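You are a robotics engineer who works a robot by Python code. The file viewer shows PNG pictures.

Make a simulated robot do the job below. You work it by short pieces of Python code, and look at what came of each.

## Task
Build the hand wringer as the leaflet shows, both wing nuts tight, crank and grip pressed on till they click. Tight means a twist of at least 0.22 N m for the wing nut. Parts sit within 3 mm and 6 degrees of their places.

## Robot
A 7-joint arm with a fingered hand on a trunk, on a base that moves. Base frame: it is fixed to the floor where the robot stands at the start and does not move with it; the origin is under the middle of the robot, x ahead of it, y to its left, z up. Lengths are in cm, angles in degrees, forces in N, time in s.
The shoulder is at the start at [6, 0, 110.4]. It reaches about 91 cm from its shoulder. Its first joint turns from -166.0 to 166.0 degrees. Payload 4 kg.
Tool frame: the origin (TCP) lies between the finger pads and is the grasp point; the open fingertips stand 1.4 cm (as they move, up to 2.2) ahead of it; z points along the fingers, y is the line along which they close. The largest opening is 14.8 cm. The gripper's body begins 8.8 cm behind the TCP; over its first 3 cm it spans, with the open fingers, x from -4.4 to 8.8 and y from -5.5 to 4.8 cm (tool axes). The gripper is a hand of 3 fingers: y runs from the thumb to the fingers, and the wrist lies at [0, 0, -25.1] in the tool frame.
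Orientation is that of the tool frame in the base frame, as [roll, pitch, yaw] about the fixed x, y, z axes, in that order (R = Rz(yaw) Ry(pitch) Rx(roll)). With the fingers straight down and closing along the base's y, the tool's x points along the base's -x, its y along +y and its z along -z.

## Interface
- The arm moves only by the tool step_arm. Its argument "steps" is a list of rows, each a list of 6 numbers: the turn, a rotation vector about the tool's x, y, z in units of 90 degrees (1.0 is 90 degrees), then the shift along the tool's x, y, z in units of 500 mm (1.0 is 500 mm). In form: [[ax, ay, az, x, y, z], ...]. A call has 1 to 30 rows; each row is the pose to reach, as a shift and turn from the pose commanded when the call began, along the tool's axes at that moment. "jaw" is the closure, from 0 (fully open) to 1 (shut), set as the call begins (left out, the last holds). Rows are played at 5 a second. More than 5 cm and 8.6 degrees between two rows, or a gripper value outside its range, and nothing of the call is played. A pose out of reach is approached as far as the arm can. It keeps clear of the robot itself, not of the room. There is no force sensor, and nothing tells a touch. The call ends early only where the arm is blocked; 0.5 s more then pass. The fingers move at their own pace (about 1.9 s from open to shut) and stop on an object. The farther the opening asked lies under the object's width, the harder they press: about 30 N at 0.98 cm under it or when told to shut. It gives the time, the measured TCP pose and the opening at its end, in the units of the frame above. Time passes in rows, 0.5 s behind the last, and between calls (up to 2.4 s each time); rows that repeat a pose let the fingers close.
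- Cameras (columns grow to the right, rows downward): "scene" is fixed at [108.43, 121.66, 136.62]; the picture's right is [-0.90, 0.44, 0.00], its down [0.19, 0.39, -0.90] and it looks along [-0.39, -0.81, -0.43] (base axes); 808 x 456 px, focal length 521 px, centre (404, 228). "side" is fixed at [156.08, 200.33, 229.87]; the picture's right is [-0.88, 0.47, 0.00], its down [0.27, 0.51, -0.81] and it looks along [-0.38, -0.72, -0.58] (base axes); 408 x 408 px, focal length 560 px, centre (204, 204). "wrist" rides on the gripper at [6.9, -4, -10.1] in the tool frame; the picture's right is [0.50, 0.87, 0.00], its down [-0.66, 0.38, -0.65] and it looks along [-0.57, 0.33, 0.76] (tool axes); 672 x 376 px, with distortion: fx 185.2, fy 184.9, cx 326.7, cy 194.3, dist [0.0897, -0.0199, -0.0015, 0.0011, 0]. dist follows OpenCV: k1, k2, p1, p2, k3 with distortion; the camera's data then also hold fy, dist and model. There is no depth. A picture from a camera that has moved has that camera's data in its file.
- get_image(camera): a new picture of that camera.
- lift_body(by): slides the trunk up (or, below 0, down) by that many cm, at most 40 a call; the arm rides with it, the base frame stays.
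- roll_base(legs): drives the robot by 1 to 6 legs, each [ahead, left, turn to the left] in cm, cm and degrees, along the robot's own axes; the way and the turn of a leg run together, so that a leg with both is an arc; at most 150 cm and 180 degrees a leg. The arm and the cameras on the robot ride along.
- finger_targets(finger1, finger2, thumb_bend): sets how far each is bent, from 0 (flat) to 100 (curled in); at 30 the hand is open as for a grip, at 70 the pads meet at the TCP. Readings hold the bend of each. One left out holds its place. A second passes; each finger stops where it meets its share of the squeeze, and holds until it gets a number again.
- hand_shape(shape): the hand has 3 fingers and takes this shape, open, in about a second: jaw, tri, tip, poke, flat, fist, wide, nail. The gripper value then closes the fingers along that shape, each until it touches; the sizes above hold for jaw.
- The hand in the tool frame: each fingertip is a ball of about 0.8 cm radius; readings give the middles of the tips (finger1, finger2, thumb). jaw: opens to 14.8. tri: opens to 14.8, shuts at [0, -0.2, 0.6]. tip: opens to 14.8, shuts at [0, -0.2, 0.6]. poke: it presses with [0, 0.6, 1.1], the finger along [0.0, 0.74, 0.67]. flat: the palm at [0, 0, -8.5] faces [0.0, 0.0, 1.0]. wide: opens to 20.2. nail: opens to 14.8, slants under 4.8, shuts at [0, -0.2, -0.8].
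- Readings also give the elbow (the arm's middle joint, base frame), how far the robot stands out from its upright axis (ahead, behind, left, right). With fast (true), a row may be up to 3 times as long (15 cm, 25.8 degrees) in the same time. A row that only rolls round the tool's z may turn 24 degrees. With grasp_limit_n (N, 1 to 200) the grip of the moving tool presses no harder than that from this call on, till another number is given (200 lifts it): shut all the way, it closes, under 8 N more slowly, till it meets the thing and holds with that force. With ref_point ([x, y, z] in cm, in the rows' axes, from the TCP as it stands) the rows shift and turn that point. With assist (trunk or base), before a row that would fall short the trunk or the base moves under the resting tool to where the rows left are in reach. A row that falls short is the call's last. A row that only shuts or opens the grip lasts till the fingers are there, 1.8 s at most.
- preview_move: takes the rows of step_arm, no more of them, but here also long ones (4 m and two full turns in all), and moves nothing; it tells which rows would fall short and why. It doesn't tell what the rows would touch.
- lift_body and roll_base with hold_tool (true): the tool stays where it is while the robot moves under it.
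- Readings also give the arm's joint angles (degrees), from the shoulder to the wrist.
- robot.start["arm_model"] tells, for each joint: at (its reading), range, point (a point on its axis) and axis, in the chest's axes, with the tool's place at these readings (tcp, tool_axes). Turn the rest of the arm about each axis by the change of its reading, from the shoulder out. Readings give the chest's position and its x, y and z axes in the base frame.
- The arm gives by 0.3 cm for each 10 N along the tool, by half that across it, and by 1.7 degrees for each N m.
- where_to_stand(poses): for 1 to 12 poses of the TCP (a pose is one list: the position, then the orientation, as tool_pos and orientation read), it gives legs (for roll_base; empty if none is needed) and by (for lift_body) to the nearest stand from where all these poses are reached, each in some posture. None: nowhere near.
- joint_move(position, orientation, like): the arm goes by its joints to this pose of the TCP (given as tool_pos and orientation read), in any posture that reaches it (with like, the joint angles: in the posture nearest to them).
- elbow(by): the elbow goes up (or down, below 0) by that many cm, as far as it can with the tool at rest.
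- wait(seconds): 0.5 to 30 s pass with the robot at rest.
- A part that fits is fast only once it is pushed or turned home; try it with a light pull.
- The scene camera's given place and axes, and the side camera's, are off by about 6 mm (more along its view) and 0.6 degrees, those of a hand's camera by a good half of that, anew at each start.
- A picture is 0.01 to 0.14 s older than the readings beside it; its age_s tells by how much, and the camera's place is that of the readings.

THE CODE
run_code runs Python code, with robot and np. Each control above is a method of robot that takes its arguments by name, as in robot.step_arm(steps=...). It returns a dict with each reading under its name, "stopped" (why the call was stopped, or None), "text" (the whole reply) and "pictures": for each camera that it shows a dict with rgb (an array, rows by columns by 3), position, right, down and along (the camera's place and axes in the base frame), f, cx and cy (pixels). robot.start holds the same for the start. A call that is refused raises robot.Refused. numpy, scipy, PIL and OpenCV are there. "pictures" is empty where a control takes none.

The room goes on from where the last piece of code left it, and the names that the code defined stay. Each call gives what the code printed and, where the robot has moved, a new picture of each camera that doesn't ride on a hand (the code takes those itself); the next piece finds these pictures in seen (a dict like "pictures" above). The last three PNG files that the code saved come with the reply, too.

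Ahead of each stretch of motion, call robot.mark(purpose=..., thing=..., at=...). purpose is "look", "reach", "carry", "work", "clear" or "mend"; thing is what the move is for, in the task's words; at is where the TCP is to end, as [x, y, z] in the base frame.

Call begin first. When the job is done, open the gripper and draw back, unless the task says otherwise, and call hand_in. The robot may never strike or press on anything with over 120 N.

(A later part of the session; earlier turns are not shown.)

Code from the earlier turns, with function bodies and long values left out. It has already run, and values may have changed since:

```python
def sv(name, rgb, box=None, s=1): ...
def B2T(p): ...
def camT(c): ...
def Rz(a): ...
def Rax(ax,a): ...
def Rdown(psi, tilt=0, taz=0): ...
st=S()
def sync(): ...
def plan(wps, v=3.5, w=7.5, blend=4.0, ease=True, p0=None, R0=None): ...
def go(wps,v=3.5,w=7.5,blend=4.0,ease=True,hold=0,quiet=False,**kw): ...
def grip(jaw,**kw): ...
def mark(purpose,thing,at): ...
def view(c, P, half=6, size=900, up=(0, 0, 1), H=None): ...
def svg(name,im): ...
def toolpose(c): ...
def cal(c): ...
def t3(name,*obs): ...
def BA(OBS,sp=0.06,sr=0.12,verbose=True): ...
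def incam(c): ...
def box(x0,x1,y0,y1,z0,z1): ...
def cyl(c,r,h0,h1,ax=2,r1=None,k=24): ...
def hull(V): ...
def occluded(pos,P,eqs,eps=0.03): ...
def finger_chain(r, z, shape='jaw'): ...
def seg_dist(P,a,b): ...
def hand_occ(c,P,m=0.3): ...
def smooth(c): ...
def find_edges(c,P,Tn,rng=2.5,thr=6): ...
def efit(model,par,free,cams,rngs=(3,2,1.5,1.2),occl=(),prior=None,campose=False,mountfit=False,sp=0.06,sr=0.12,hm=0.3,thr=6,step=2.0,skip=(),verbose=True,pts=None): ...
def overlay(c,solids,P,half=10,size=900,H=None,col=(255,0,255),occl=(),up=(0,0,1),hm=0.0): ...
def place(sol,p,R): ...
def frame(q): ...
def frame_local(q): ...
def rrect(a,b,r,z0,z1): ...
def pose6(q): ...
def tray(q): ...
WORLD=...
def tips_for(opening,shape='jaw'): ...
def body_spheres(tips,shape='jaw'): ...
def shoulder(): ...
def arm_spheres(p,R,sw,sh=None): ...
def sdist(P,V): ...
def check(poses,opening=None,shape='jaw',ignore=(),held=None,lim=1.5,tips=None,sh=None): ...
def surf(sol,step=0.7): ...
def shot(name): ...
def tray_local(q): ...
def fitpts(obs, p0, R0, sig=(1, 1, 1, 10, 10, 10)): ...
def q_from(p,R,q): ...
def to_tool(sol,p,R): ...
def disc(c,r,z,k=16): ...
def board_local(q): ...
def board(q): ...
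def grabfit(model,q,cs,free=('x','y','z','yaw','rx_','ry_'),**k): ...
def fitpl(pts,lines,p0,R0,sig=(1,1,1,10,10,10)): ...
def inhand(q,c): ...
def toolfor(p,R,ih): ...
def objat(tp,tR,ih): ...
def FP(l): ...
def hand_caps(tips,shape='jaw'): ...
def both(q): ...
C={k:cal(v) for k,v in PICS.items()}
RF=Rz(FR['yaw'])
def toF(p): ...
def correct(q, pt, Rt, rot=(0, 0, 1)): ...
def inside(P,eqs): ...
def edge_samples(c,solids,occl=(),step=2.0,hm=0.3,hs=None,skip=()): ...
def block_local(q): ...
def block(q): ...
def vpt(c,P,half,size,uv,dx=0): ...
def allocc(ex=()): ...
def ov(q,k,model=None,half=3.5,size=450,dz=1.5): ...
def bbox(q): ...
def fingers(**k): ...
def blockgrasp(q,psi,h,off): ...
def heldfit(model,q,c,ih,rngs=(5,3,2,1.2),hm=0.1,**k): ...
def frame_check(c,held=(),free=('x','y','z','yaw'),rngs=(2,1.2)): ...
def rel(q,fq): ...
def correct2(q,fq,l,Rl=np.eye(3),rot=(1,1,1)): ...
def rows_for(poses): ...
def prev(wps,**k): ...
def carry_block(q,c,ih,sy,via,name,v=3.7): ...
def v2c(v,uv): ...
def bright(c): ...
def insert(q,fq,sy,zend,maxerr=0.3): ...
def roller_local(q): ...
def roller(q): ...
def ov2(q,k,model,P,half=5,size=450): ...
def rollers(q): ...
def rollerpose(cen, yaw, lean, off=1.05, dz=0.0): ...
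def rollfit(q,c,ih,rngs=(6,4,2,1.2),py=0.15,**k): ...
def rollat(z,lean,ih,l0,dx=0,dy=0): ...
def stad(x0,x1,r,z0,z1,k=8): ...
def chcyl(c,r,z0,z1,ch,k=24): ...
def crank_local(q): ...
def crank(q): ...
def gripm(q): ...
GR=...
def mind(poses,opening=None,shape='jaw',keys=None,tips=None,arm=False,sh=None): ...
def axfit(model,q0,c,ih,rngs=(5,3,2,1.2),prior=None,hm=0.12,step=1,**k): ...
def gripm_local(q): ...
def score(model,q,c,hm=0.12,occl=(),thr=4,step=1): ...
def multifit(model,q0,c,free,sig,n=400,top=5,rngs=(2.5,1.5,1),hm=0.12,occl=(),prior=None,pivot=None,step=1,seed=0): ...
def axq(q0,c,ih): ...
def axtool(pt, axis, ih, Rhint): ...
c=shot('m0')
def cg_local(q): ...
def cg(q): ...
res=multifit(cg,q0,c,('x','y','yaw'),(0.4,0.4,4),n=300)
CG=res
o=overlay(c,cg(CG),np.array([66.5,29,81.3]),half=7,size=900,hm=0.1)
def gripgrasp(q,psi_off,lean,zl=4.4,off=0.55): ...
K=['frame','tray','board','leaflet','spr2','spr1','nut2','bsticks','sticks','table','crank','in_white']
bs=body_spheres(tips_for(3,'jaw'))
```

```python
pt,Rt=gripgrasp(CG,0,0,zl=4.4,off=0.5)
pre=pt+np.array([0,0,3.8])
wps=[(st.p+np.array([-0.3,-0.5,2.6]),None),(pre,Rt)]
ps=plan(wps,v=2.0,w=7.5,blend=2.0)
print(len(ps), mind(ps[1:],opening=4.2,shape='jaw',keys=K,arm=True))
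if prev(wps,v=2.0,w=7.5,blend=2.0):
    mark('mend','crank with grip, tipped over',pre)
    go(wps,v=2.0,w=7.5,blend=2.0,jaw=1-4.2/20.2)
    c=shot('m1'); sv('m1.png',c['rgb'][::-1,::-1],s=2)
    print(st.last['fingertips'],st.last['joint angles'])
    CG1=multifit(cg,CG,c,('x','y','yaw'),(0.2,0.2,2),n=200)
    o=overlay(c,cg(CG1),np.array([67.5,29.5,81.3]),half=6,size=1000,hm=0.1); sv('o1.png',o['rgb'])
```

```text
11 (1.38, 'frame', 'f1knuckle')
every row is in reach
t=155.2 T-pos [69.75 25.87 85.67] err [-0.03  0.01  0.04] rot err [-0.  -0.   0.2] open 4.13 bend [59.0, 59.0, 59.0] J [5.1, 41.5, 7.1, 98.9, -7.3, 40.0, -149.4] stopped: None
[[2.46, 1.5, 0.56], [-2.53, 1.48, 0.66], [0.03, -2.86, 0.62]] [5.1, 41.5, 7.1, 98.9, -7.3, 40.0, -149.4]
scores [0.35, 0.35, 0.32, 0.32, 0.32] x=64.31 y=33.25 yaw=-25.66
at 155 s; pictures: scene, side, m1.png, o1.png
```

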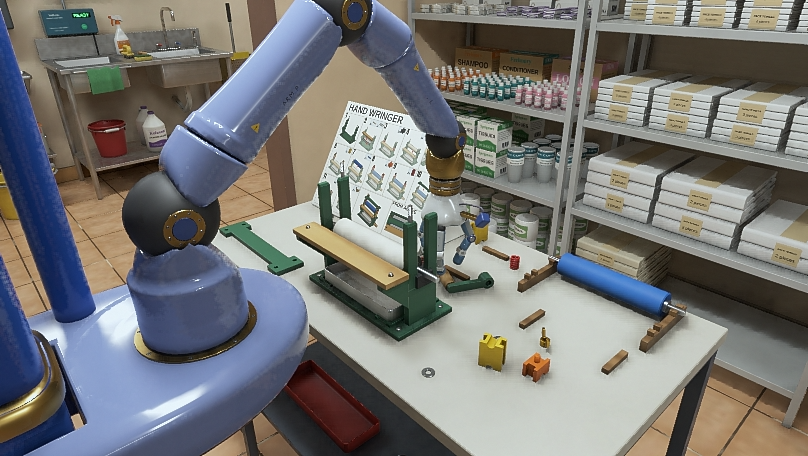

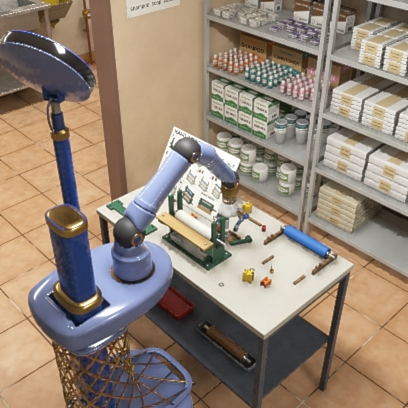

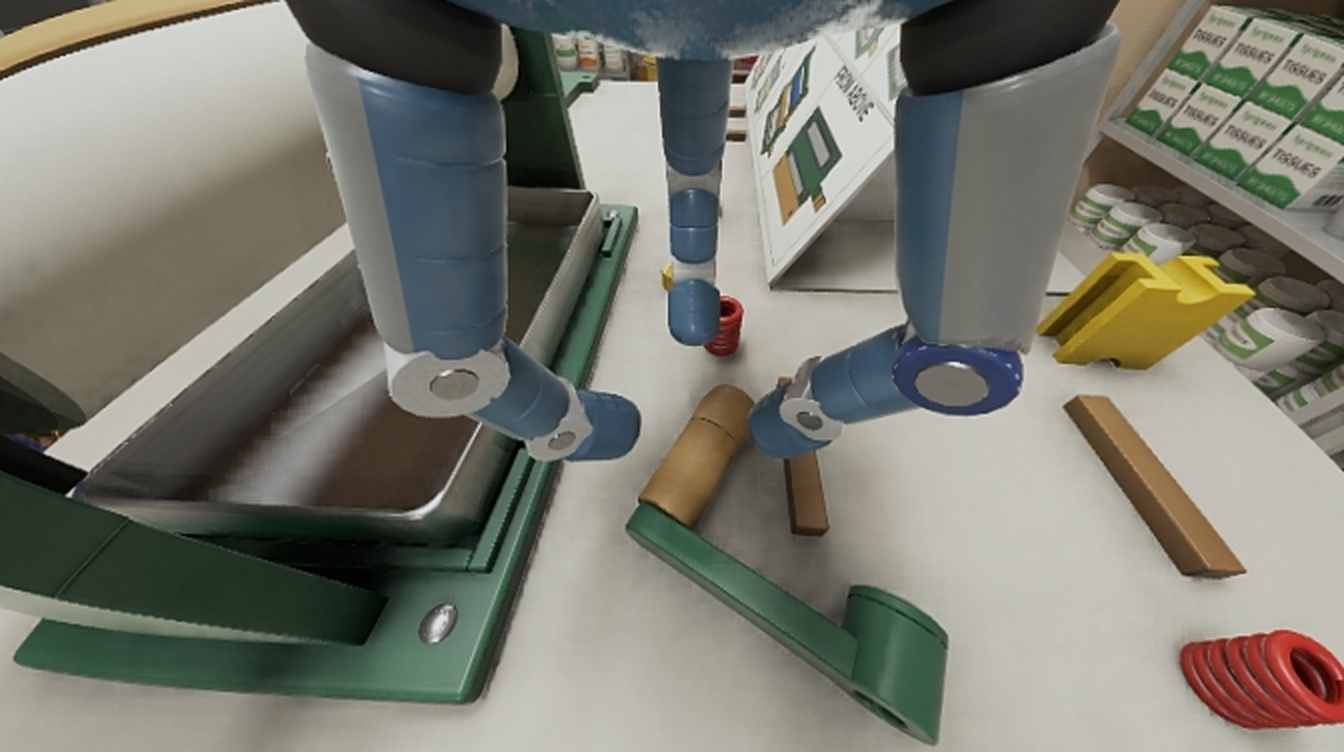

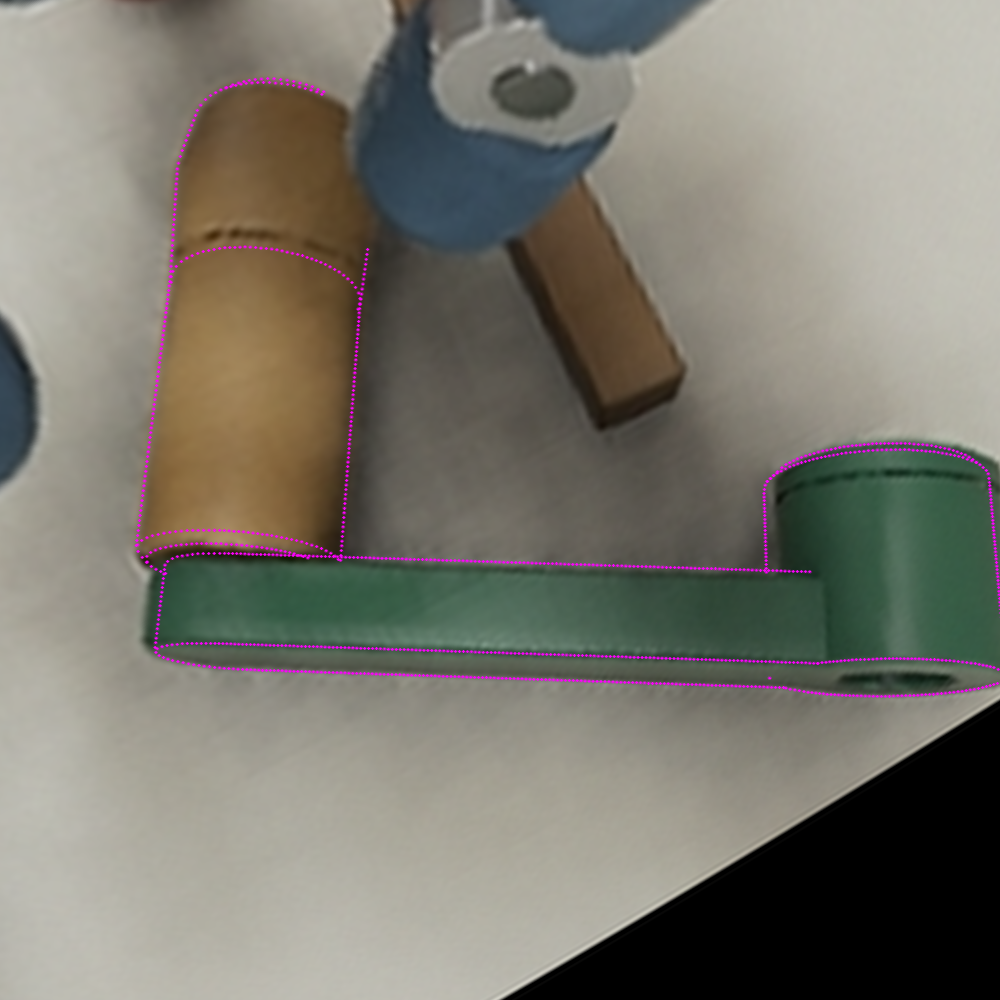

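```python
def cg_local(q):
    l=q.get('l',7.7); hr=q.get('hr',1.3); hh=q.get('hh',2.45); aw=q.get('aw',0.85); at=q.get('at',1.02); er=q.get('er',0.95)
    s=[cyl((0,0),hr,0,hh-0.35),chcyl((0,0),hr,hh-0.35,hh,0.08), box(0.9,l,-aw,aw,0,at), cyl((l,0),er,0,at)]
    s=[x for y in s for x in (y if isinstance(y,list) else [y])]
    gr=q.get('gr',1.19); gh=q.get('gh',6.12)
    g=[cyl((0,0),gr,0,3.78), hull(np.vstack([ring(gr+0.02,3.78),ring(q.get('rb',1.28),5.2),ring(1.14,gh-0.2),ring(0.95,gh)]))] if False else gripm_local({**GR,'r':gr,'h':gh})
    return s+place(g,np.array([l,0,at+q.get('gap',0.0)]),np.eye(3))
print(type(cyl((0,0),1,0,1)), type(chcyl((0,0),1,0,1,0.1)), type(box(0,1,0,1,0,1)))
q=dict(CG1,l=7.7,hr=1.3,hh=2.45,aw=0.85,at=1.02,er=0.95,gr=1.19,gh=6.12,gap=0.0)
q2=efit(cg,q,('x','y','yaw','l','hr','hh','aw','at','er','gr','gap'),[C['m0'],C['m1']],rngs=(3,2,1.2),hm=0.1,step=1,thr=4)
print(q2)
o=overlay(c,cg(q2),np.array([67.3,30,81.3]),half=6,size=1000,hm=0.1); sv('o1.png',o['rgb'])
v=view(bright(c),np.array([70.7,29.1,81.3]),half=2,size=800); sv('o2.png',v['rgb'])
```

```text
<class 'numpy.ndarray'> <class 'numpy.ndarray'> <class 'numpy.ndarray'>
x=64.188(0.01) y=33.297(0.01) yaw=-25.813(0.08) l=7.741(0.01) hr=1.302(0.01) hh=2.481(0.01) aw=0.955(0.03) at=0.937(0.01) er=0.958(0.02) gr=1.161(0.01) gap=0.088(0.02)
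   m0 155 med|e|=0.47 
   m1 702 med|e|=0.18 
{'x': np.float64(64.18837006174606), 'y': np.float64(33.29729950278676), 'z': np.float64(81.3), 'yaw': np.float64(-25.812708236998443), 'rx_': 90, 'ry_': 0.5, 'gap': np.float64(0.08799627604209898), 'l': np.float64(7.741178717723545), 'hr': np.float64(1.3019278032825223), 'hh': np.float64(2.481024707361074), 'aw': np.float64(0.9546936391100153), 'at': np.float64(0.9366554007867498), 'er': np.float64(0.9577370164741645), 'gr': np.float64(1.160812360801204), 'gh': 6.12}
at 155 s; pictures: o1.png, o2.png
```

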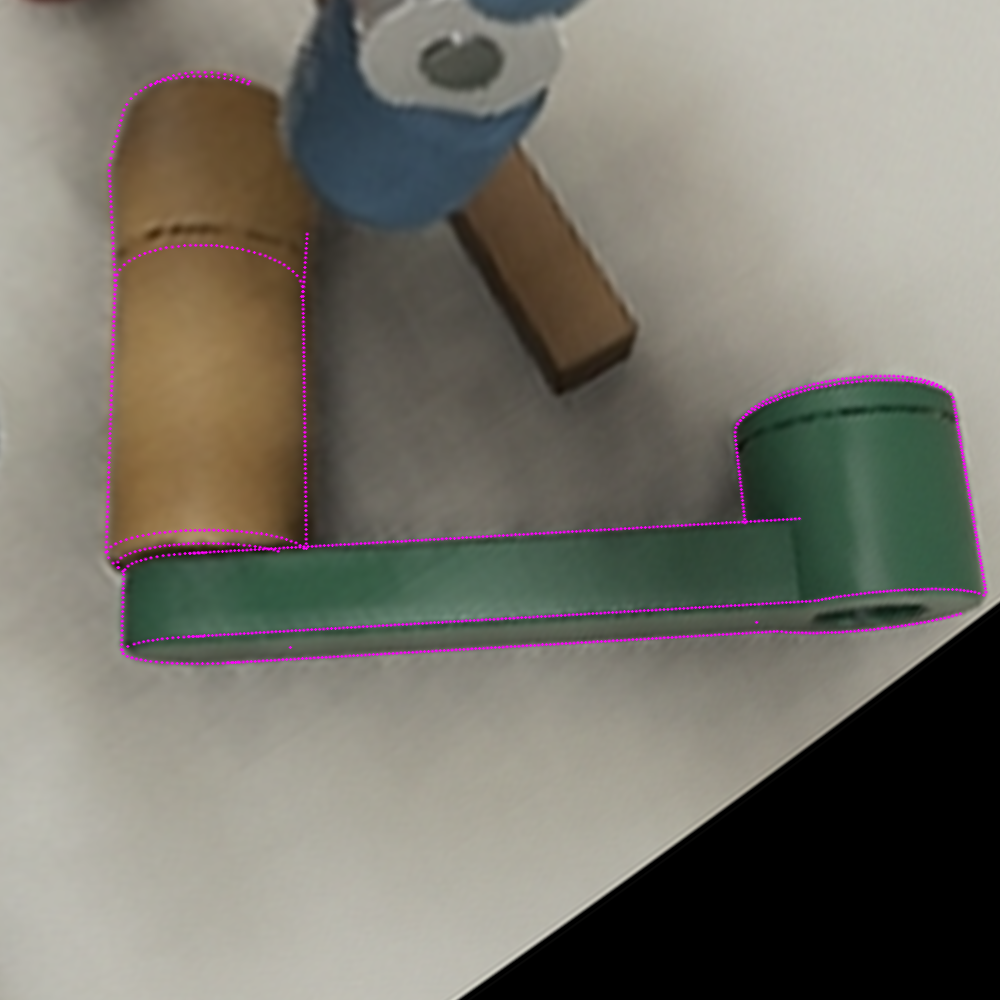

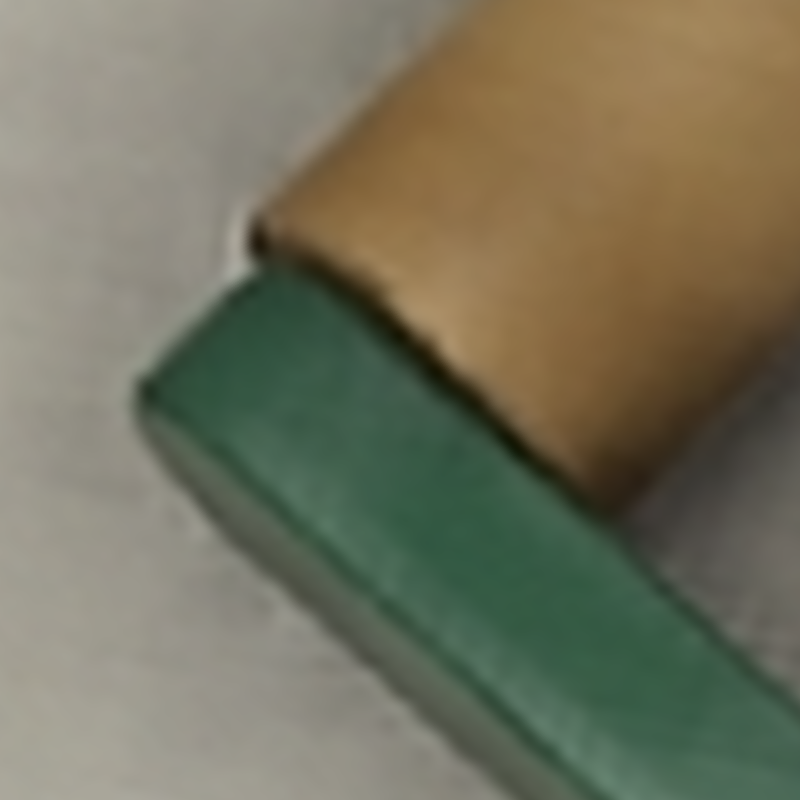

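```python
CG=q2
def gripgrasp(q,psi_off,lean,zl=4.4,off=0.48):
    p,R=pose6(q); ax=R[:,2]; az=np.degrees(np.arctan2(ax[1],ax[0]))
    Rt=Rdown(az+psi_off,lean,az)
    cen=p+R@np.array([q['l'],0,zl])
    return cen-0.6*Rt[:,2]+off*Rt[:,1],Rt
WORLD['crank']=cg(CG)
pt,Rt=gripgrasp(CG,0,0); pt[2]=81.85
print(pt, mind([(pt,Rt)],opening=4.2,shape='jaw',keys=K))
mark('mend','crank with grip',pt)
go([(pt,Rt)],v=1.5)
r=grip(1.0,grasp_limit_n=20)
print(st.last['opening'],st.last['fingertips'])
c0=shot('m2')
go([(st.p+np.array([0,0,4.0]),None)],v=1.2)
c=shot('m3'); sv('m3.png',c['rgb'][::-1,::-1],s=2)
print(st.last['opening'],st.last['fingertips'])
```

```text
[69.673 25.757 81.85 ] (-0.08, 'crank', 'f1distal')
t=156.4 T-pos [69.8  25.75 81.85] err [ 0.13 -0.    0.  ] rot err [ 0.  -0.1  0.3] open 4.13 bend [59.0, 59.0, 59.0] J [4.6, 46.3, 6.6, 98.3, -8.1, 35.9, -148.0] stopped: None
t=157.3 T-pos [69.82 25.76 81.88] err [0.14 0.   0.03] rot err [ 0.  -0.1  0.3] open 3.07 bend [62.0, 60.0, 61.0] J [4.6, 46.3, 6.6, 98.3, -8.1, 35.8, -148.0] stopped: None
3.07 [[1.89, 1.25, 0.68], [-2.2, 1.29, 0.59], [-0.03, -2.48, 0.59]]
t=158.8 T-pos [69.72 25.78 85.84] err [ 0.04  0.02 -0.01] rot err [-0.  -0.1  0.3] open 2.36 bend [72.0, 70.0, 62.0] J [5.4, 41.7, 7.7, 98.3, -7.8, 40.5, -148.3] stopped: None
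2.36 [[0.1, 0.93, 0.39], [-1.03, 0.7, 0.07], [0.07, -2.37, 0.6]]
at 159 s; pictures: scene, side, m3.png
```

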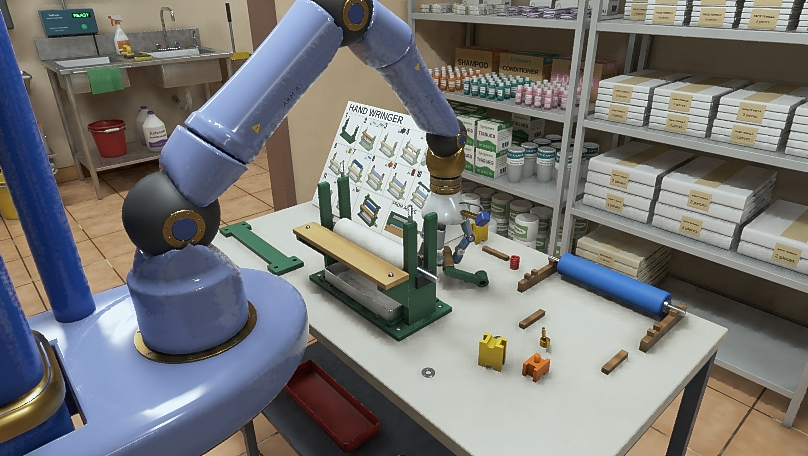

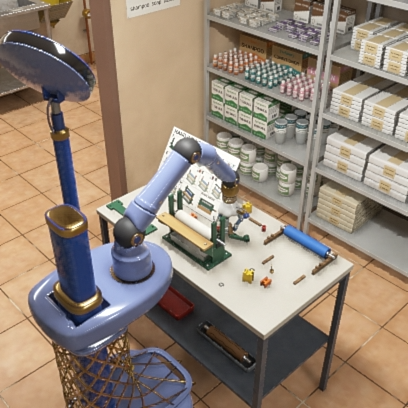

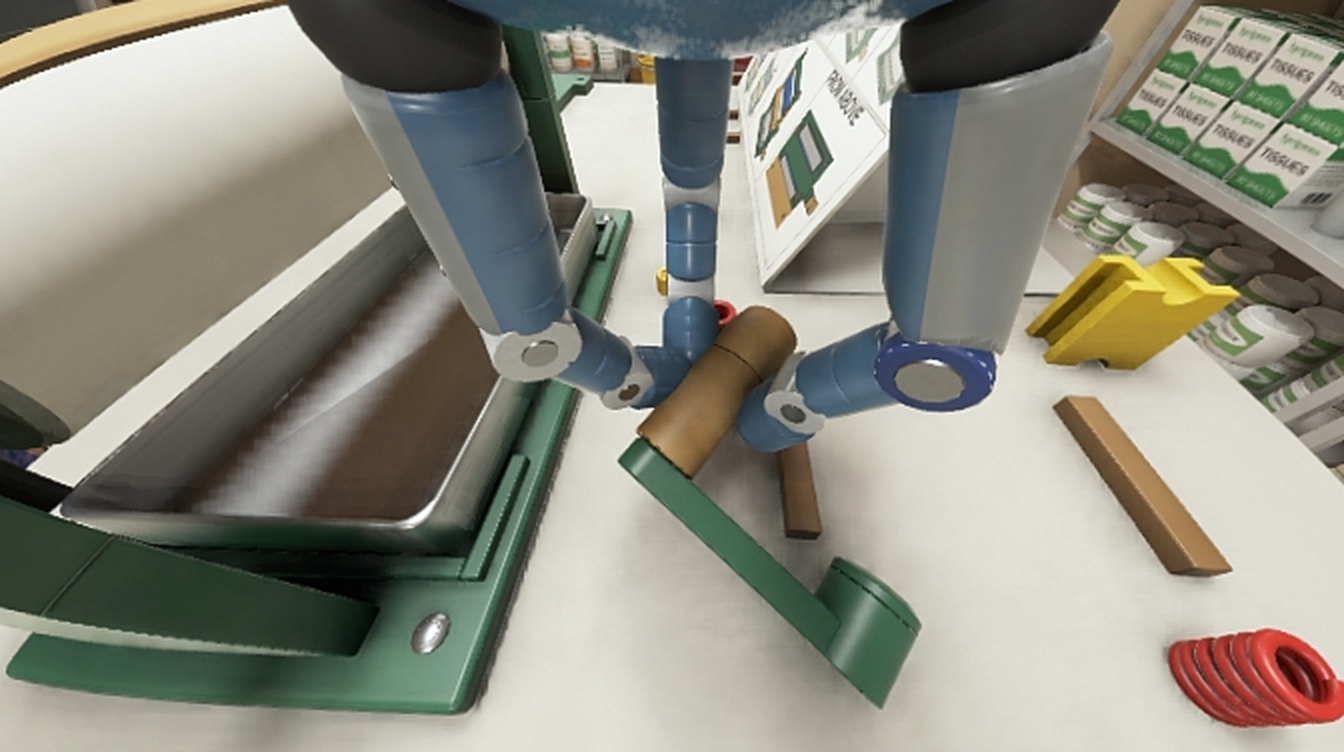

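```python
def cgp(q):
    # pose given at the grip's middle
    R=Rz(q['yaw'])@Rax((1,0,0),q['pit'])@Rax((0,1,0),q['sw'])@Rax((1,0,0),90)
    p=np.array([q['x'],q['y'],q['z']])-R@np.array([CG['l'],0,4.4])
    return p,R
def cgh(q):
    p,R=cgp(q); return place(cg_local(CG),p,R)
best=None
from itertools import product
cands=[]
for dyaw,sw,pit in product((-10,-15,-5),(0,-8,-16,-24),(0,-8,8)):
    for dx in (-0.6,-0.3):
        q=dict(x=69.72+dx,y=25.9,z=85.3,yaw=CG['yaw']+dyaw,pit=pit,sw=sw)
        try:
            q=efit(cgh,q,('x','y','z','yaw','pit','sw'),[c],rngs=(10,6,4,2),hm=0.1,step=2,thr=5,verbose=False)
            cands.append((score(cgh,q,c),q))
        except Exception as e: pass
cands.sort(key=lambda a:-a[0])
for s_,q in cands[:4]: print(round(s_,2),{k:round(float(v),2) for k,v in q.items()})
qh=efit(cgh,cands[0][1],('x','y','z','yaw','pit','sw'),[c],rngs=(2,1.2),hm=0.1,step=1,thr=4)
print(cgp(qh)[0])
o=overlay(c,cgh(qh),np.array([67.3,30,84.5]),half=7,size=1000,hm=0.1); sv('o1.png',o['rgb'])
r=robot.get_image(camera='scene'); sc=camT(r['pictures']['scene'])
o=overlay(sc,cgh(qh),np.array([67.3,30,84.5]),half=9,size=700,hm=0.0); sv('o2.png',o['rgb'])
```

```text
0.52 {'x': 68.56, 'y': 25.61, 'z': 85.51, 'yaw': -36.39, 'pit': -12.4, 'sw': -26.44}
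0.52 {'x': 68.56, 'y': 25.61, 'z': 85.51, 'yaw': -36.39, 'pit': -12.4, 'sw': -26.44}
0.52 {'x': 68.55, 'y': 25.62, 'z': 85.53, 'yaw': -36.35, 'pit': -12.36, 'sw': -26.71}
0.52 {'x': 68.56, 'y': 25.61, 'z': 85.51, 'yaw': -36.36, 'pit': -12.3, 'sw': -26.46}
x=68.550(0.01) y=25.622(0.01) z=85.521(0.02) yaw=-36.488(0.10) pit=-12.548(0.16) sw=-26.668(0.21)
   m3 724 med|e|=0.27 
[65.093 32.582 81.174]
at 159 s; pictures: o1.png, o2.png
```

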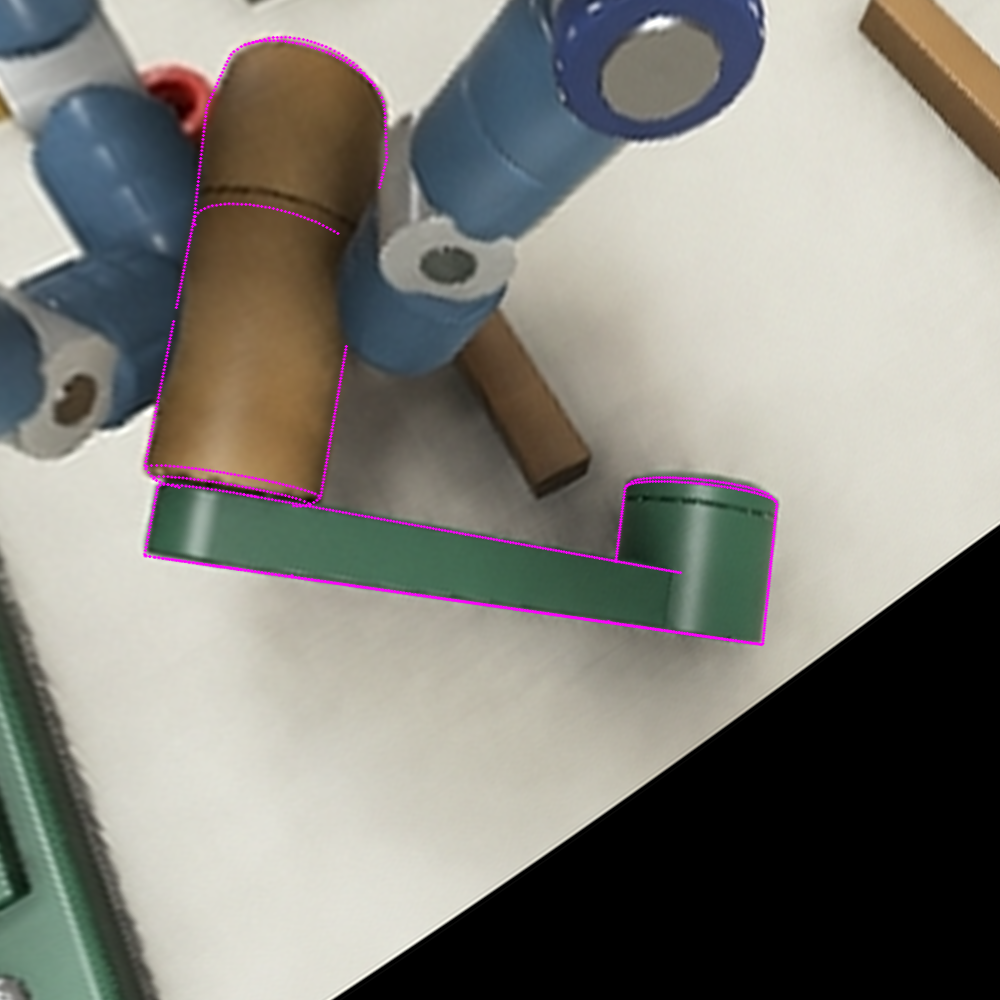

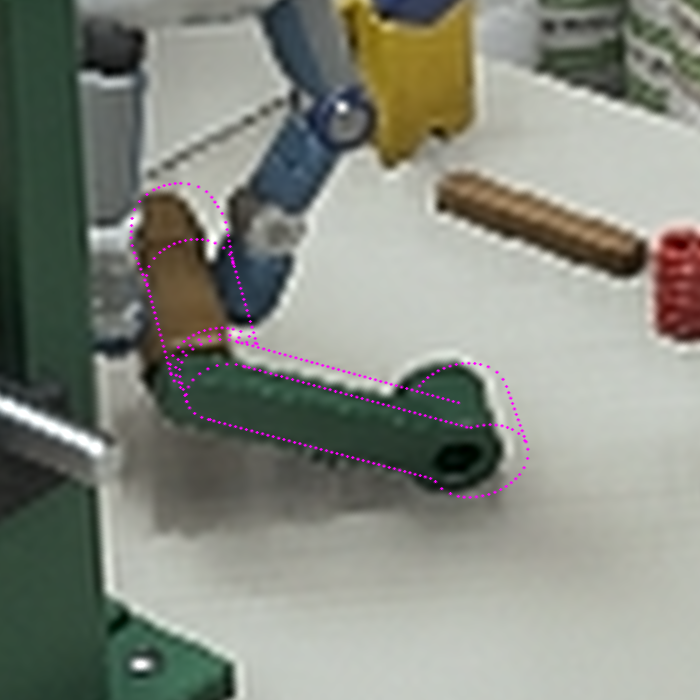

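```python
def cen(s): 
    V=np.vstack(s) if isinstance(s,list) else s
    return np.r_[V.min(0),V.max(0)].round(1)
for k in ('sticks','bsticks','cradle'):
    print(k,[cen(s).tolist() for s in WORLD[k]])
K2=[k for k in WORLD if k not in('crank',)]
print(robot.start['arm_model'])
for az,xy in [(45,(66,34)),(55,(66,33)),(64,(66,32)),(75,(68,32)),(90,(69,33)),(20,(66,40)),(0,(66,40))]:
    Rt=Rdown(az+180,60,az); pt=np.array([*xy,84.8])
    wps=[(st.p+np.array([-1,1,5.]),None),(pt+[0,0,4],Rt),(pt,Rt)]
    print(az,xy,mind([(pt,Rt)],opening=2.4,shape='jaw',keys=K2,arm=True),end=' ')
    prev(wps)
```

```text
sticks [[63.6, 45.3, 80.0, 70.2, 46.4, 81.0], [63.6, 63.0, 80.0, 70.4, 64.5, 81.0], [66.0, -13.0, 80.0, 70.4, -11.8, 81.0], [66.0, -18.8, 80.0, 70.4, -17.6, 81.0]]
bsticks [[52.2, 21.7, 80.0, 53.3, 28.7, 81.0], [64.7, 21.8, 80.0, 65.8, 28.8, 81.0]]
cradle [[44.8, 37.0, 80.0, 61.5, 38.4, 83.3], [44.5, 62.5, 80.0, 61.3, 64.0, 83.3]]
{'at': [13.01, -9.61, -2.26, 119.05, -0.4, 70.55, -105.11], 'range': [[-164.0, 164.0], [-84.0, 118.0], [-147.0, 147.0], [2.0, 147.0], [-164.0, 164.0], [-115.0, 115.0], [-172.0, 172.0]], 'point': [[6.0, -0.01, -16.17], [6.0, -0.01, 0.02], [4.36, 0.37, 9.98], [4.0, 0.31, 33.82], [14.59, -2.58, 33.81], [34.61, -7.98, 26.49], [34.61, -7.98, 19.49]], 'axis': [[0.0, 0.0001, -1.0], [0.2251, 0.9743, 0.0001], [-0.1627, 0.0375, 0.986], [0.2628, 0.9648, 0.0066], [0.9104, -0.2457, -0.3329], [0.2606, 0.9654, 0.0], [0.0, 0.0, -1.0]], 'slides': [False, False, False, False, False, False, False], 'tcp': [34.61, -7.98, 1.42], 'tool_axes': [[-1.0, 0.0, 0.0], [0.0, 1.0, 0.0], [0.0, 0.0, -1.0]]}
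45 (66, 34) (0.71, 'leaflet', 'wrist') would fall short: row 11, 12, 13 (row 11: joint 6 at its end (1 is at the shoulder); short by 1.3 cm and 8.0 degrees; no clear posture reaches the last pose from here; it does with the base 10.0 cm ahead and 0.0 to the left; it does with the tool turned by [8.0, 13.0, 26.0] degrees about the base axes; with assist the robot looks for a place from which the rows are in reach)
55 (66, 33) (-2.4, 'leaflet', 'arm') would fall short: row 12 (row 12: joint 6 at its end (1 is at the shoulder); short by 1.2 cm and 0.0 degrees; the last pose is in reach with the trunk moved by -5.0 cm; with assist the robot looks for a place from which the rows are in reach)
64 (66, 32) (-4.37, 'leaflet', 'wrist') every row is in reach
75 (68, 32) (-0.3, 'leaflet', 'wrist') every row is in reach
90 (69, 33) (0.91, 'leaflet', 'wrist') every row is in reach
20 (66, 40) (-1.02, 'frame', 'arm') would fall short: row 10, 11, 12, 13, 14 (row 10: joint 6 at its end (1 is at the shoulder); short by 1.4 cm and 8.0 degrees; no clear posture reaches the last pose from here; it does with the base 20.0 cm ahead and 0.0 to the left; with assist the robot looks for a place from which the rows are in reach)
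0 (66, 40) (-2.43, 'frame', 'arm') would fall short: row 10, 11, 12, 13, 14, 15, 16 (row 10: joint 6 at its end (1 is at the shoulder); short by 0.8 cm and 5.0 degrees; no clear posture reaches the last pose from here; it does with the base 20.0 cm ahead and 0.0 to the left; with assist the robot looks for a place from which the rows are in reach)
at 159 s; pictures: scene, side
```

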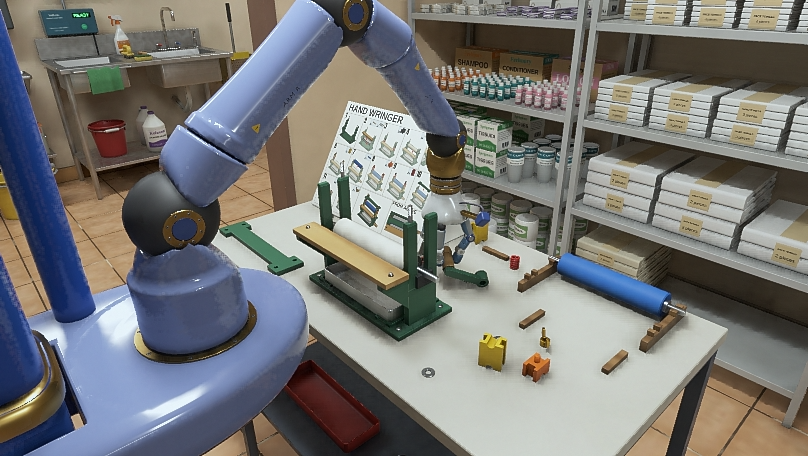

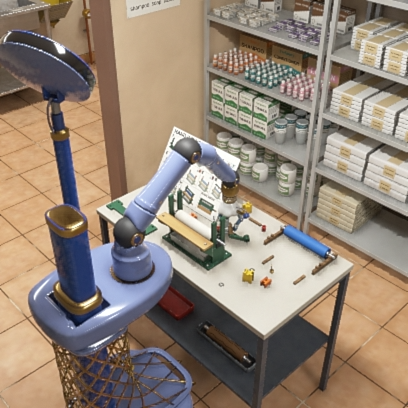

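```python
def Rl(psi,lean=0,waz=0): return Rdown(psi,lean,waz+180)   # wrist leans toward azimuth waz
for az,xy in [(45,(64,34)),(55,(66,33)),(64,(66,32)),(75,(68,32)),(90,(69,33)),(20,(66,40)),(0,(66,40))]:
    Rt=Rl(az+180,60,az); pt=np.array([*xy,84.8])
    wps=[(st.p+np.array([-1,1,5.]),None),(pt+[0,0,4],Rt),(pt,Rt)]
    print(az,xy,mind([(pt,Rt)],opening=2.4,shape='jaw',keys=K2,arm=True),end=' ')
    prev(wps)
# final pose at the shaft
for psi in (0,120,240,60,180,300):
    Rt=Rl(psi,90,90); pt=FP(np.array([0,17.0,10.93]))
    print('shaft',psi,end=' '); prev([(np.array([72,34,96.]),Rl(psi)),(pt+[0,4,3],Rt),(pt,Rt)])
```

```text
45 (64, 34) (0.94, 'sticks', 'camera') every row is in reach
55 (66, 33) (0.93, 'sticks', 'camera') every row is in reach
64 (66, 32) (0.93, 'sticks', 'camera') every row is in reach
75 (68, 32) (0.93, 'sticks', 'camera') every row is in reach
90 (69, 33) (0.93, 'sticks', 'camera') would fall short: row 13 (row 13: joint 2, 7 at its end (1 is at the shoulder); short by 1.3 cm and 0.0 degrees; another posture of the arm reaches the last pose; with assist the robot looks for a place from which the rows are in reach)
20 (66, 40) (0.63, 'yel1', 'camera') every row is in reach
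0 (66, 40) (0.52, 'yel1', 'camera') every row is in reach
shaft 0 would fall short: row 10, 11, 12, 13, 14, 15, 16, 17, 18, 19, 20, 21, 22, 23, 24, 25, 26, 27, 28, 29, 30 (row 10: joint 7 at its end (1 is at the shoulder); short by 0.5 cm and 5.0 degrees; another posture of the arm reaches the last pose; with assist the robot looks for a place from which the rows are in reach)
shaft 120 every row is in reach
shaft 240 every row is in reach
shaft 60 would fall short: row 8, 9, 10, 11, 12, 13, 14, 15, 16, 17, 18, 19, 20, 21, 22, 23, 24, 25, 26, 27, 28, 29, 30 (row 8: joint 7 at its end (1 is at the shoulder); short by 0.3 cm and 4.0 degrees; another posture of the arm reaches the last pose; with assist the robot looks for a place from which the rows are in reach)
shaft 180 every row is in reach
shaft 300 would fall short: row 11, 12, 13, 14, 15, 16, 17, 18, 19, 20, 21, 22, 23 (row 11: joint 6, 7 at its end (1 is at the shoulder); short by 0.6 cm and 4.0 degrees; another posture of the arm reaches the last pose; with assist the robot looks for a place from which the rows are in reach)
at 159 s; pictures: scene, side
```

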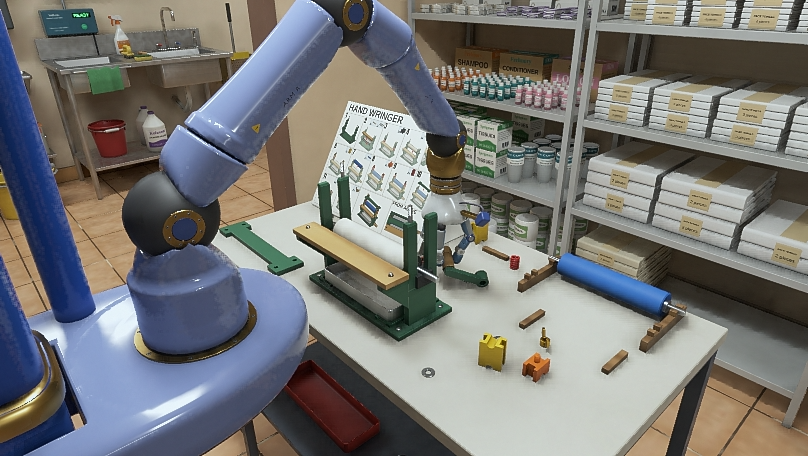

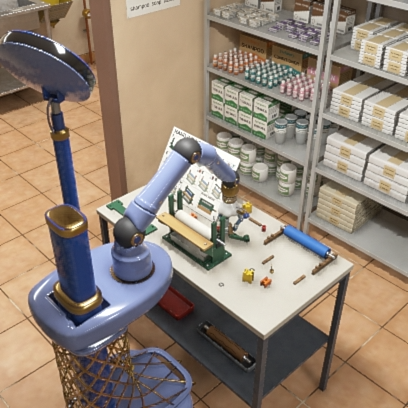

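```python
R1=Rl(248,12,68); R2=Rl(255,58,75)
wps=[(np.array([69.6,28.0,91.6]),R1),(np.array([71.2,32.3,90.6]),R2)]
ps=plan(wps,v=1.3,w=5,blend=2.0)
print(len(ps),mind(ps,opening=2.4,shape='jaw',keys=K2,arm=True))
if prev(wps,v=1.3,w=5,blend=2.0):
    mark('mend','crank with grip, stand it upright',[71.2,32.3,84.8])
    go(wps,v=1.3,w=5,blend=2.0)
    c=shot('m4'); sv('m4.png',c['rgb'][::-1,::-1],s=2)
    print(st.last['opening'],st.last['fingertips'])
```

```text
16 (3.26, 'frame', 'f1knuckle')
every row is in reach
t=162.5 T-pos [71.22 32.36 90.69] err [0.02 0.06 0.09] rot err [0.  0.  0.3] open 2.35 bend [72.0, 70.0, 62.0] J [78.5, 89.1, 78.9, 94.7, -30.9, 58.0, -173.1] stopped: None
2.35 [[0.08, 0.86, 0.32], [-1.03, 0.7, 0.07], [0.07, -2.37, 0.6]]
at 162 s; pictures: scene, side, m4.png
```

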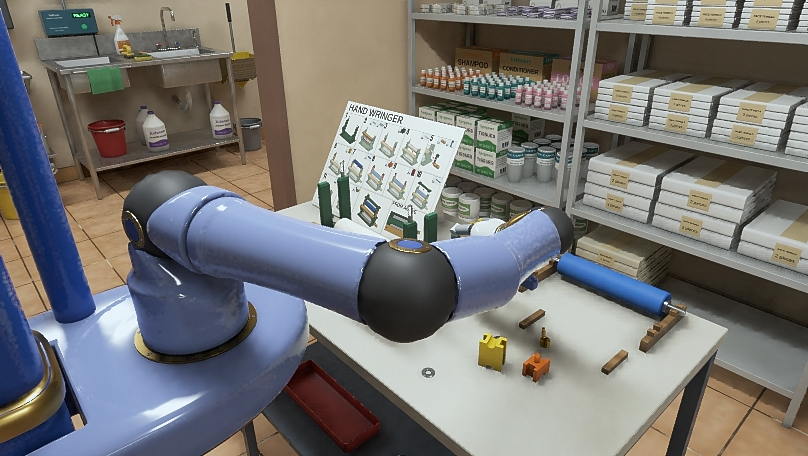

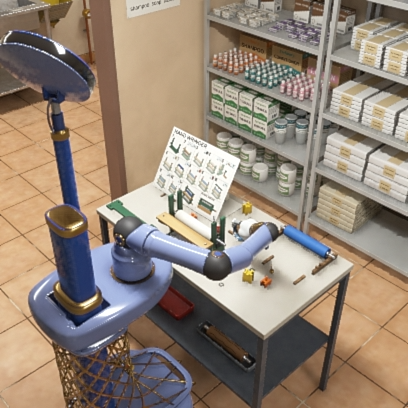

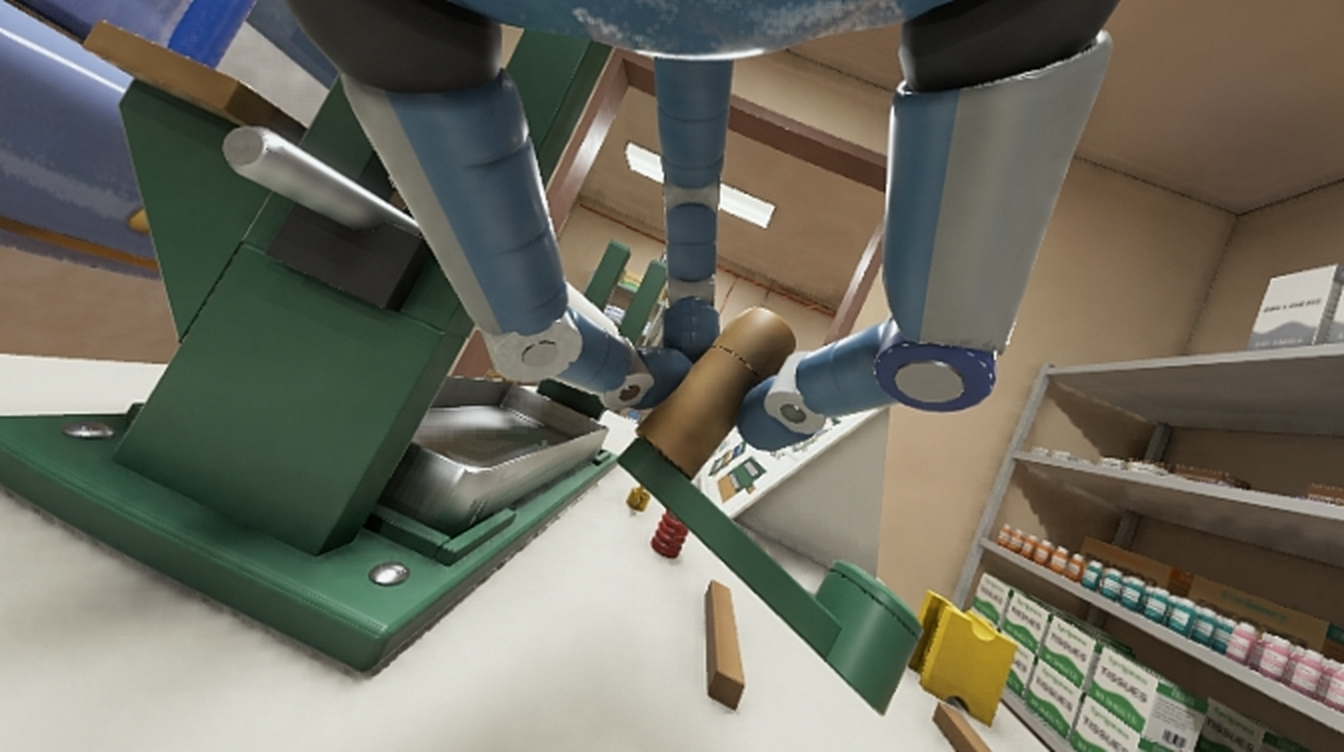

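```python
def cgq(p,R):
    return q_from(p,R,dict(CG))
p3,R3=cgp(qh)
tp,tR=C['m3']['tool']
ihp=tR.T@(p3-tp); ihR=tR.T@R3
tp,tR=c['tool']
q=cgq(tp+tR@ihp,tR@ihR)
q=efit(cg,q,('x','y','z','yaw','rx_','ry_'),[c],rngs=(4,2,1.2),hm=0.1,step=1,thr=4)
p,R=pose6(q); print('hub',p,'axis',R[:,2],'tilt',np.degrees(np.arccos(R[2,2])),'arm',R[:,0])
ihp=tR.T@(p-tp); ihR=tR.T@R; print(ihp,ihR.round(3))
o=overlay(c,cg(q),p+R@np.array([4,0,2]),half=7,size=800,hm=0.1); sv('o1.png',o['rgb'])
loc=np.vstack(cg_local(CG))
def low(tp,tR): 
    P=(tR@(ihR@loc.T+ihp[:,None])).T+tp; return P[P[:,2].argmin()]
for psi,lean,waz in [(255,58,75),(255,62,75),(255,64,75),(245,62,75),(250,62,75),(240,62,70),(235,64,65),(265,62,75)]:
    Rt=Rl(psi,lean,waz); pt=np.array([71.2,32.3,85]); pt[2]+=80-low(pt,Rt)[2]
    Rc=Rt@ihR
    print(psi,lean,waz,'z',pt[2].round(2),'tilt along arm',np.degrees(np.arcsin(Rc[2,0])).round(1),'across',np.degrees(np.arcsin(Rc[2,1])).round(1),'hub',(pt+Rt@ihp).round(1),'cam',(pt+Rt@np.array([7.4,-4.2,-10.8])).round(1),mind([(pt,Rt)],opening=3.5,shape='jaw',keys=K2,arm=False))
print(B2T(np.array(st.last['elbow'])))
```

```text
x=64.038(0.01) y=32.613(0.01) z=84.561(0.01) yaw=3.779(0.26) rx_=14.484(0.15) ry_=-17.317(0.06)
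   m4 748 med|e|=0.21 
hub [64.038 32.613 84.561] axis [-0.271 -0.269  0.924] tilt 22.432346257965843 arm [0.953 0.063 0.298]
[ 4.271 -7.028  4.563] [[-0.093  0.271 -0.958]
 [ 0.905 -0.378 -0.195]
 [-0.415 -0.885 -0.21 ]]
255 58 75 z 86.54 tilt along arm 17.4 across 13.9 hub [64.  32.6 80.5] cam [70.5 46.  86. ] (2.57, 'frame', 'f1mid')
255 62 75 z 86.34 tilt along arm 16.1 across 10.2 hub [63.9 32.2 80.4] cam [70.5 46.  84.9] (2.03, 'sticks', 'camera')
255 64 75 z 86.23 tilt along arm 15.4 across 8.3 hub [63.8 32.  80.4] cam [70.5 45.9 84.3] (1.47, 'sticks', 'camera')
245 62 75 z 87.5 tilt along arm 24.5 across 7.0 hub [64.8 32.5 80.6] cam [71.9 45.9 85.5] (2.74, 'nut1', 'camera')
250 62 75 z 86.93 tilt along arm 20.3 across 8.5 hub [64.3 32.3 80.5] cam [71.2 45.9 85.2] (2.42, 'sticks', 'camera')
240 62 70 z 87.5 tilt along arm 24.5 across 7.0 hub [64.9 33.  80.6] cam [73.1 45.8 85.5] (2.84, 'nut1', 'camera')
235 64 65 z 87.42 tilt along arm 23.9 across 5.1 hub [64.9 33.4 80.5] cam [74.2 45.5 84.9] (2.28, 'frame', 'f1knuckle')
265 62 75 z 85.14 tilt along arm 7.9 across 13.8 hub [63.1 31.7 80.4] cam [69.2 45.9 84.4] (1.4, 'table', 'f1knuckle')
[108.078  58.182 110.53 ]
at 162 s; pictures: o1.png
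```

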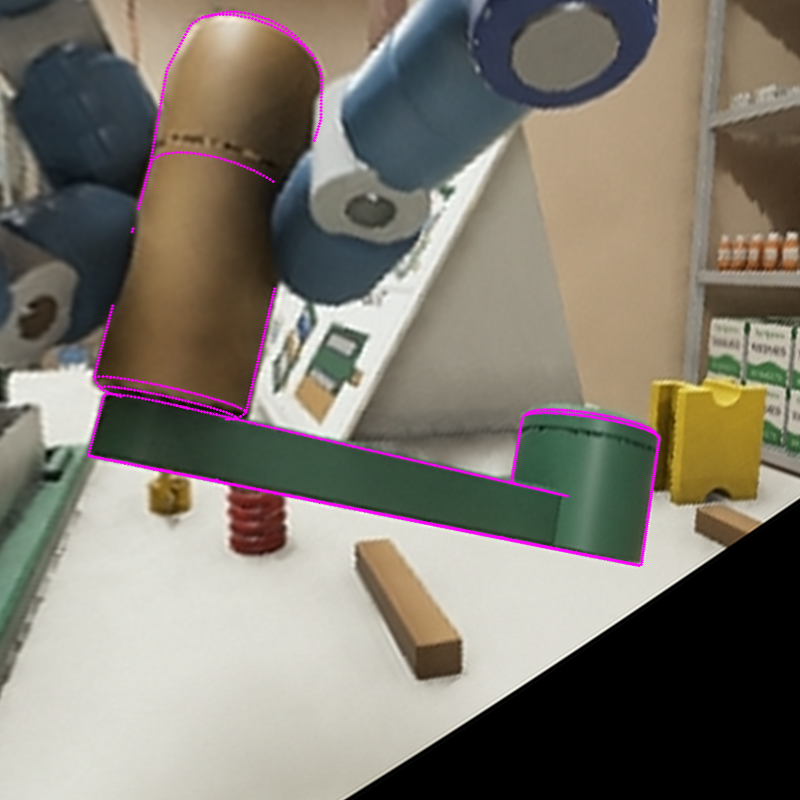

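```python
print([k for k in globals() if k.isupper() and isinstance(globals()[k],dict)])
Vw=np.vstack(WORLD['in_white']); Lw=np.array([toF(v) for v in Vw])
e=Lw[Lw[:,1]>16.2]; print(e.mean(0),e.min(0),e.max(0))
e=Lw[Lw[:,1]<-13.5]; print(e.mean(0),e.min(0),e.max(0))
def shaftm(q):
    s=[chcyl((0,0),q.get('r',0.6),13.3,q['e'],q.get('ch',0.08))]
    Rs=RF@np.array([[1,0,0],[0,0,1],[0,-1,0.]])
    return place(s,FP(np.array([q['x'],0,q['z']])),Rs)
SH=dict(x=0,z=10.93,e=16.56,r=0.6)
o=overlay(c,shaftm(SH),FP(np.array([0,15.5,10.93])),half=3,size=700,hm=0.1); sv('o1.png',o['rgb'])
def Rcrank(th):   # arm th below the horizontal, on the far side; bore along the shaft
    x=np.array([-np.cos(np.radians(th)),0,-np.sin(np.radians(th))]); z=np.array([0,1.,0]); return RF@np.c_[x,np.cross(z,x),z]
def crankpose(y,th,dx=0,dz=0):
    Rc=Rcrank(th); Rt=Rc@ihR.T; return FP(np.array([SH['x']+dx,y,SH['z']+dz]))-Rt@ihp,Rt
held=surf(place(cg_local(CG),ihp,ihR),0.6)
def helddist(ps,keys):
    best=(99,None,None)
    for i,(p,R) in enumerate(ps):
        P=held@R.T+p
        for k in keys:
            for s in WORLD[k]:
                if np.linalg.norm(P.mean(0)-s.mean(0))>np.linalg.norm(s-s.mean(0),axis=1).max()+12: continue
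                d=sdist(P,s).min()
                if d<best[0]: best=(round(float(d),2),k,i)
    return best
K2=[k for k in WORLD if k not in('crank','board','tray')]+['tray','board']
p2,R2=crankpose(18.3,5); p3_,R3_=crankpose(14.56,5)
wps=[(np.array([70.5,37,93.5]),Rl(200,15,100)),(p2+np.array([-1.5,2.5,2.0]),Rz(35)@R2),(p2,R2)]
ps=plan(wps,v=2.5,w=7.5,blend=3)
print(p2,len(ps),mind(ps,opening=2.4,shape='jaw',keys=K2,arm=False),helddist(ps,K2))
print('end',mind([(p3_,R3_)],opening=4.4,shape='jaw',keys=K2,arm=True),'wrist',p3_-25.1*R3_[:,2])
prev(wps+[(p3_,R3_)],v=4.5,w=8.4,blend=3)
```

```text
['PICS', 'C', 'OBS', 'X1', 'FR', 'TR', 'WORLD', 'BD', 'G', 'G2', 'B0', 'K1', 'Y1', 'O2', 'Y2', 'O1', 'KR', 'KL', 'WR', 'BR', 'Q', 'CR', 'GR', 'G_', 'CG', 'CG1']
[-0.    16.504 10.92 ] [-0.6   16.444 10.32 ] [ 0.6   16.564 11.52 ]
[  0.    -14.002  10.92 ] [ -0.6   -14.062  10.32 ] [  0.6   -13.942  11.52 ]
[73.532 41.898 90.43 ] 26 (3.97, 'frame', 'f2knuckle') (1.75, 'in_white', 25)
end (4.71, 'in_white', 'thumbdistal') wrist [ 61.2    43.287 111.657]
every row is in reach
at 162 s; pictures: scene, side, o1.png
```

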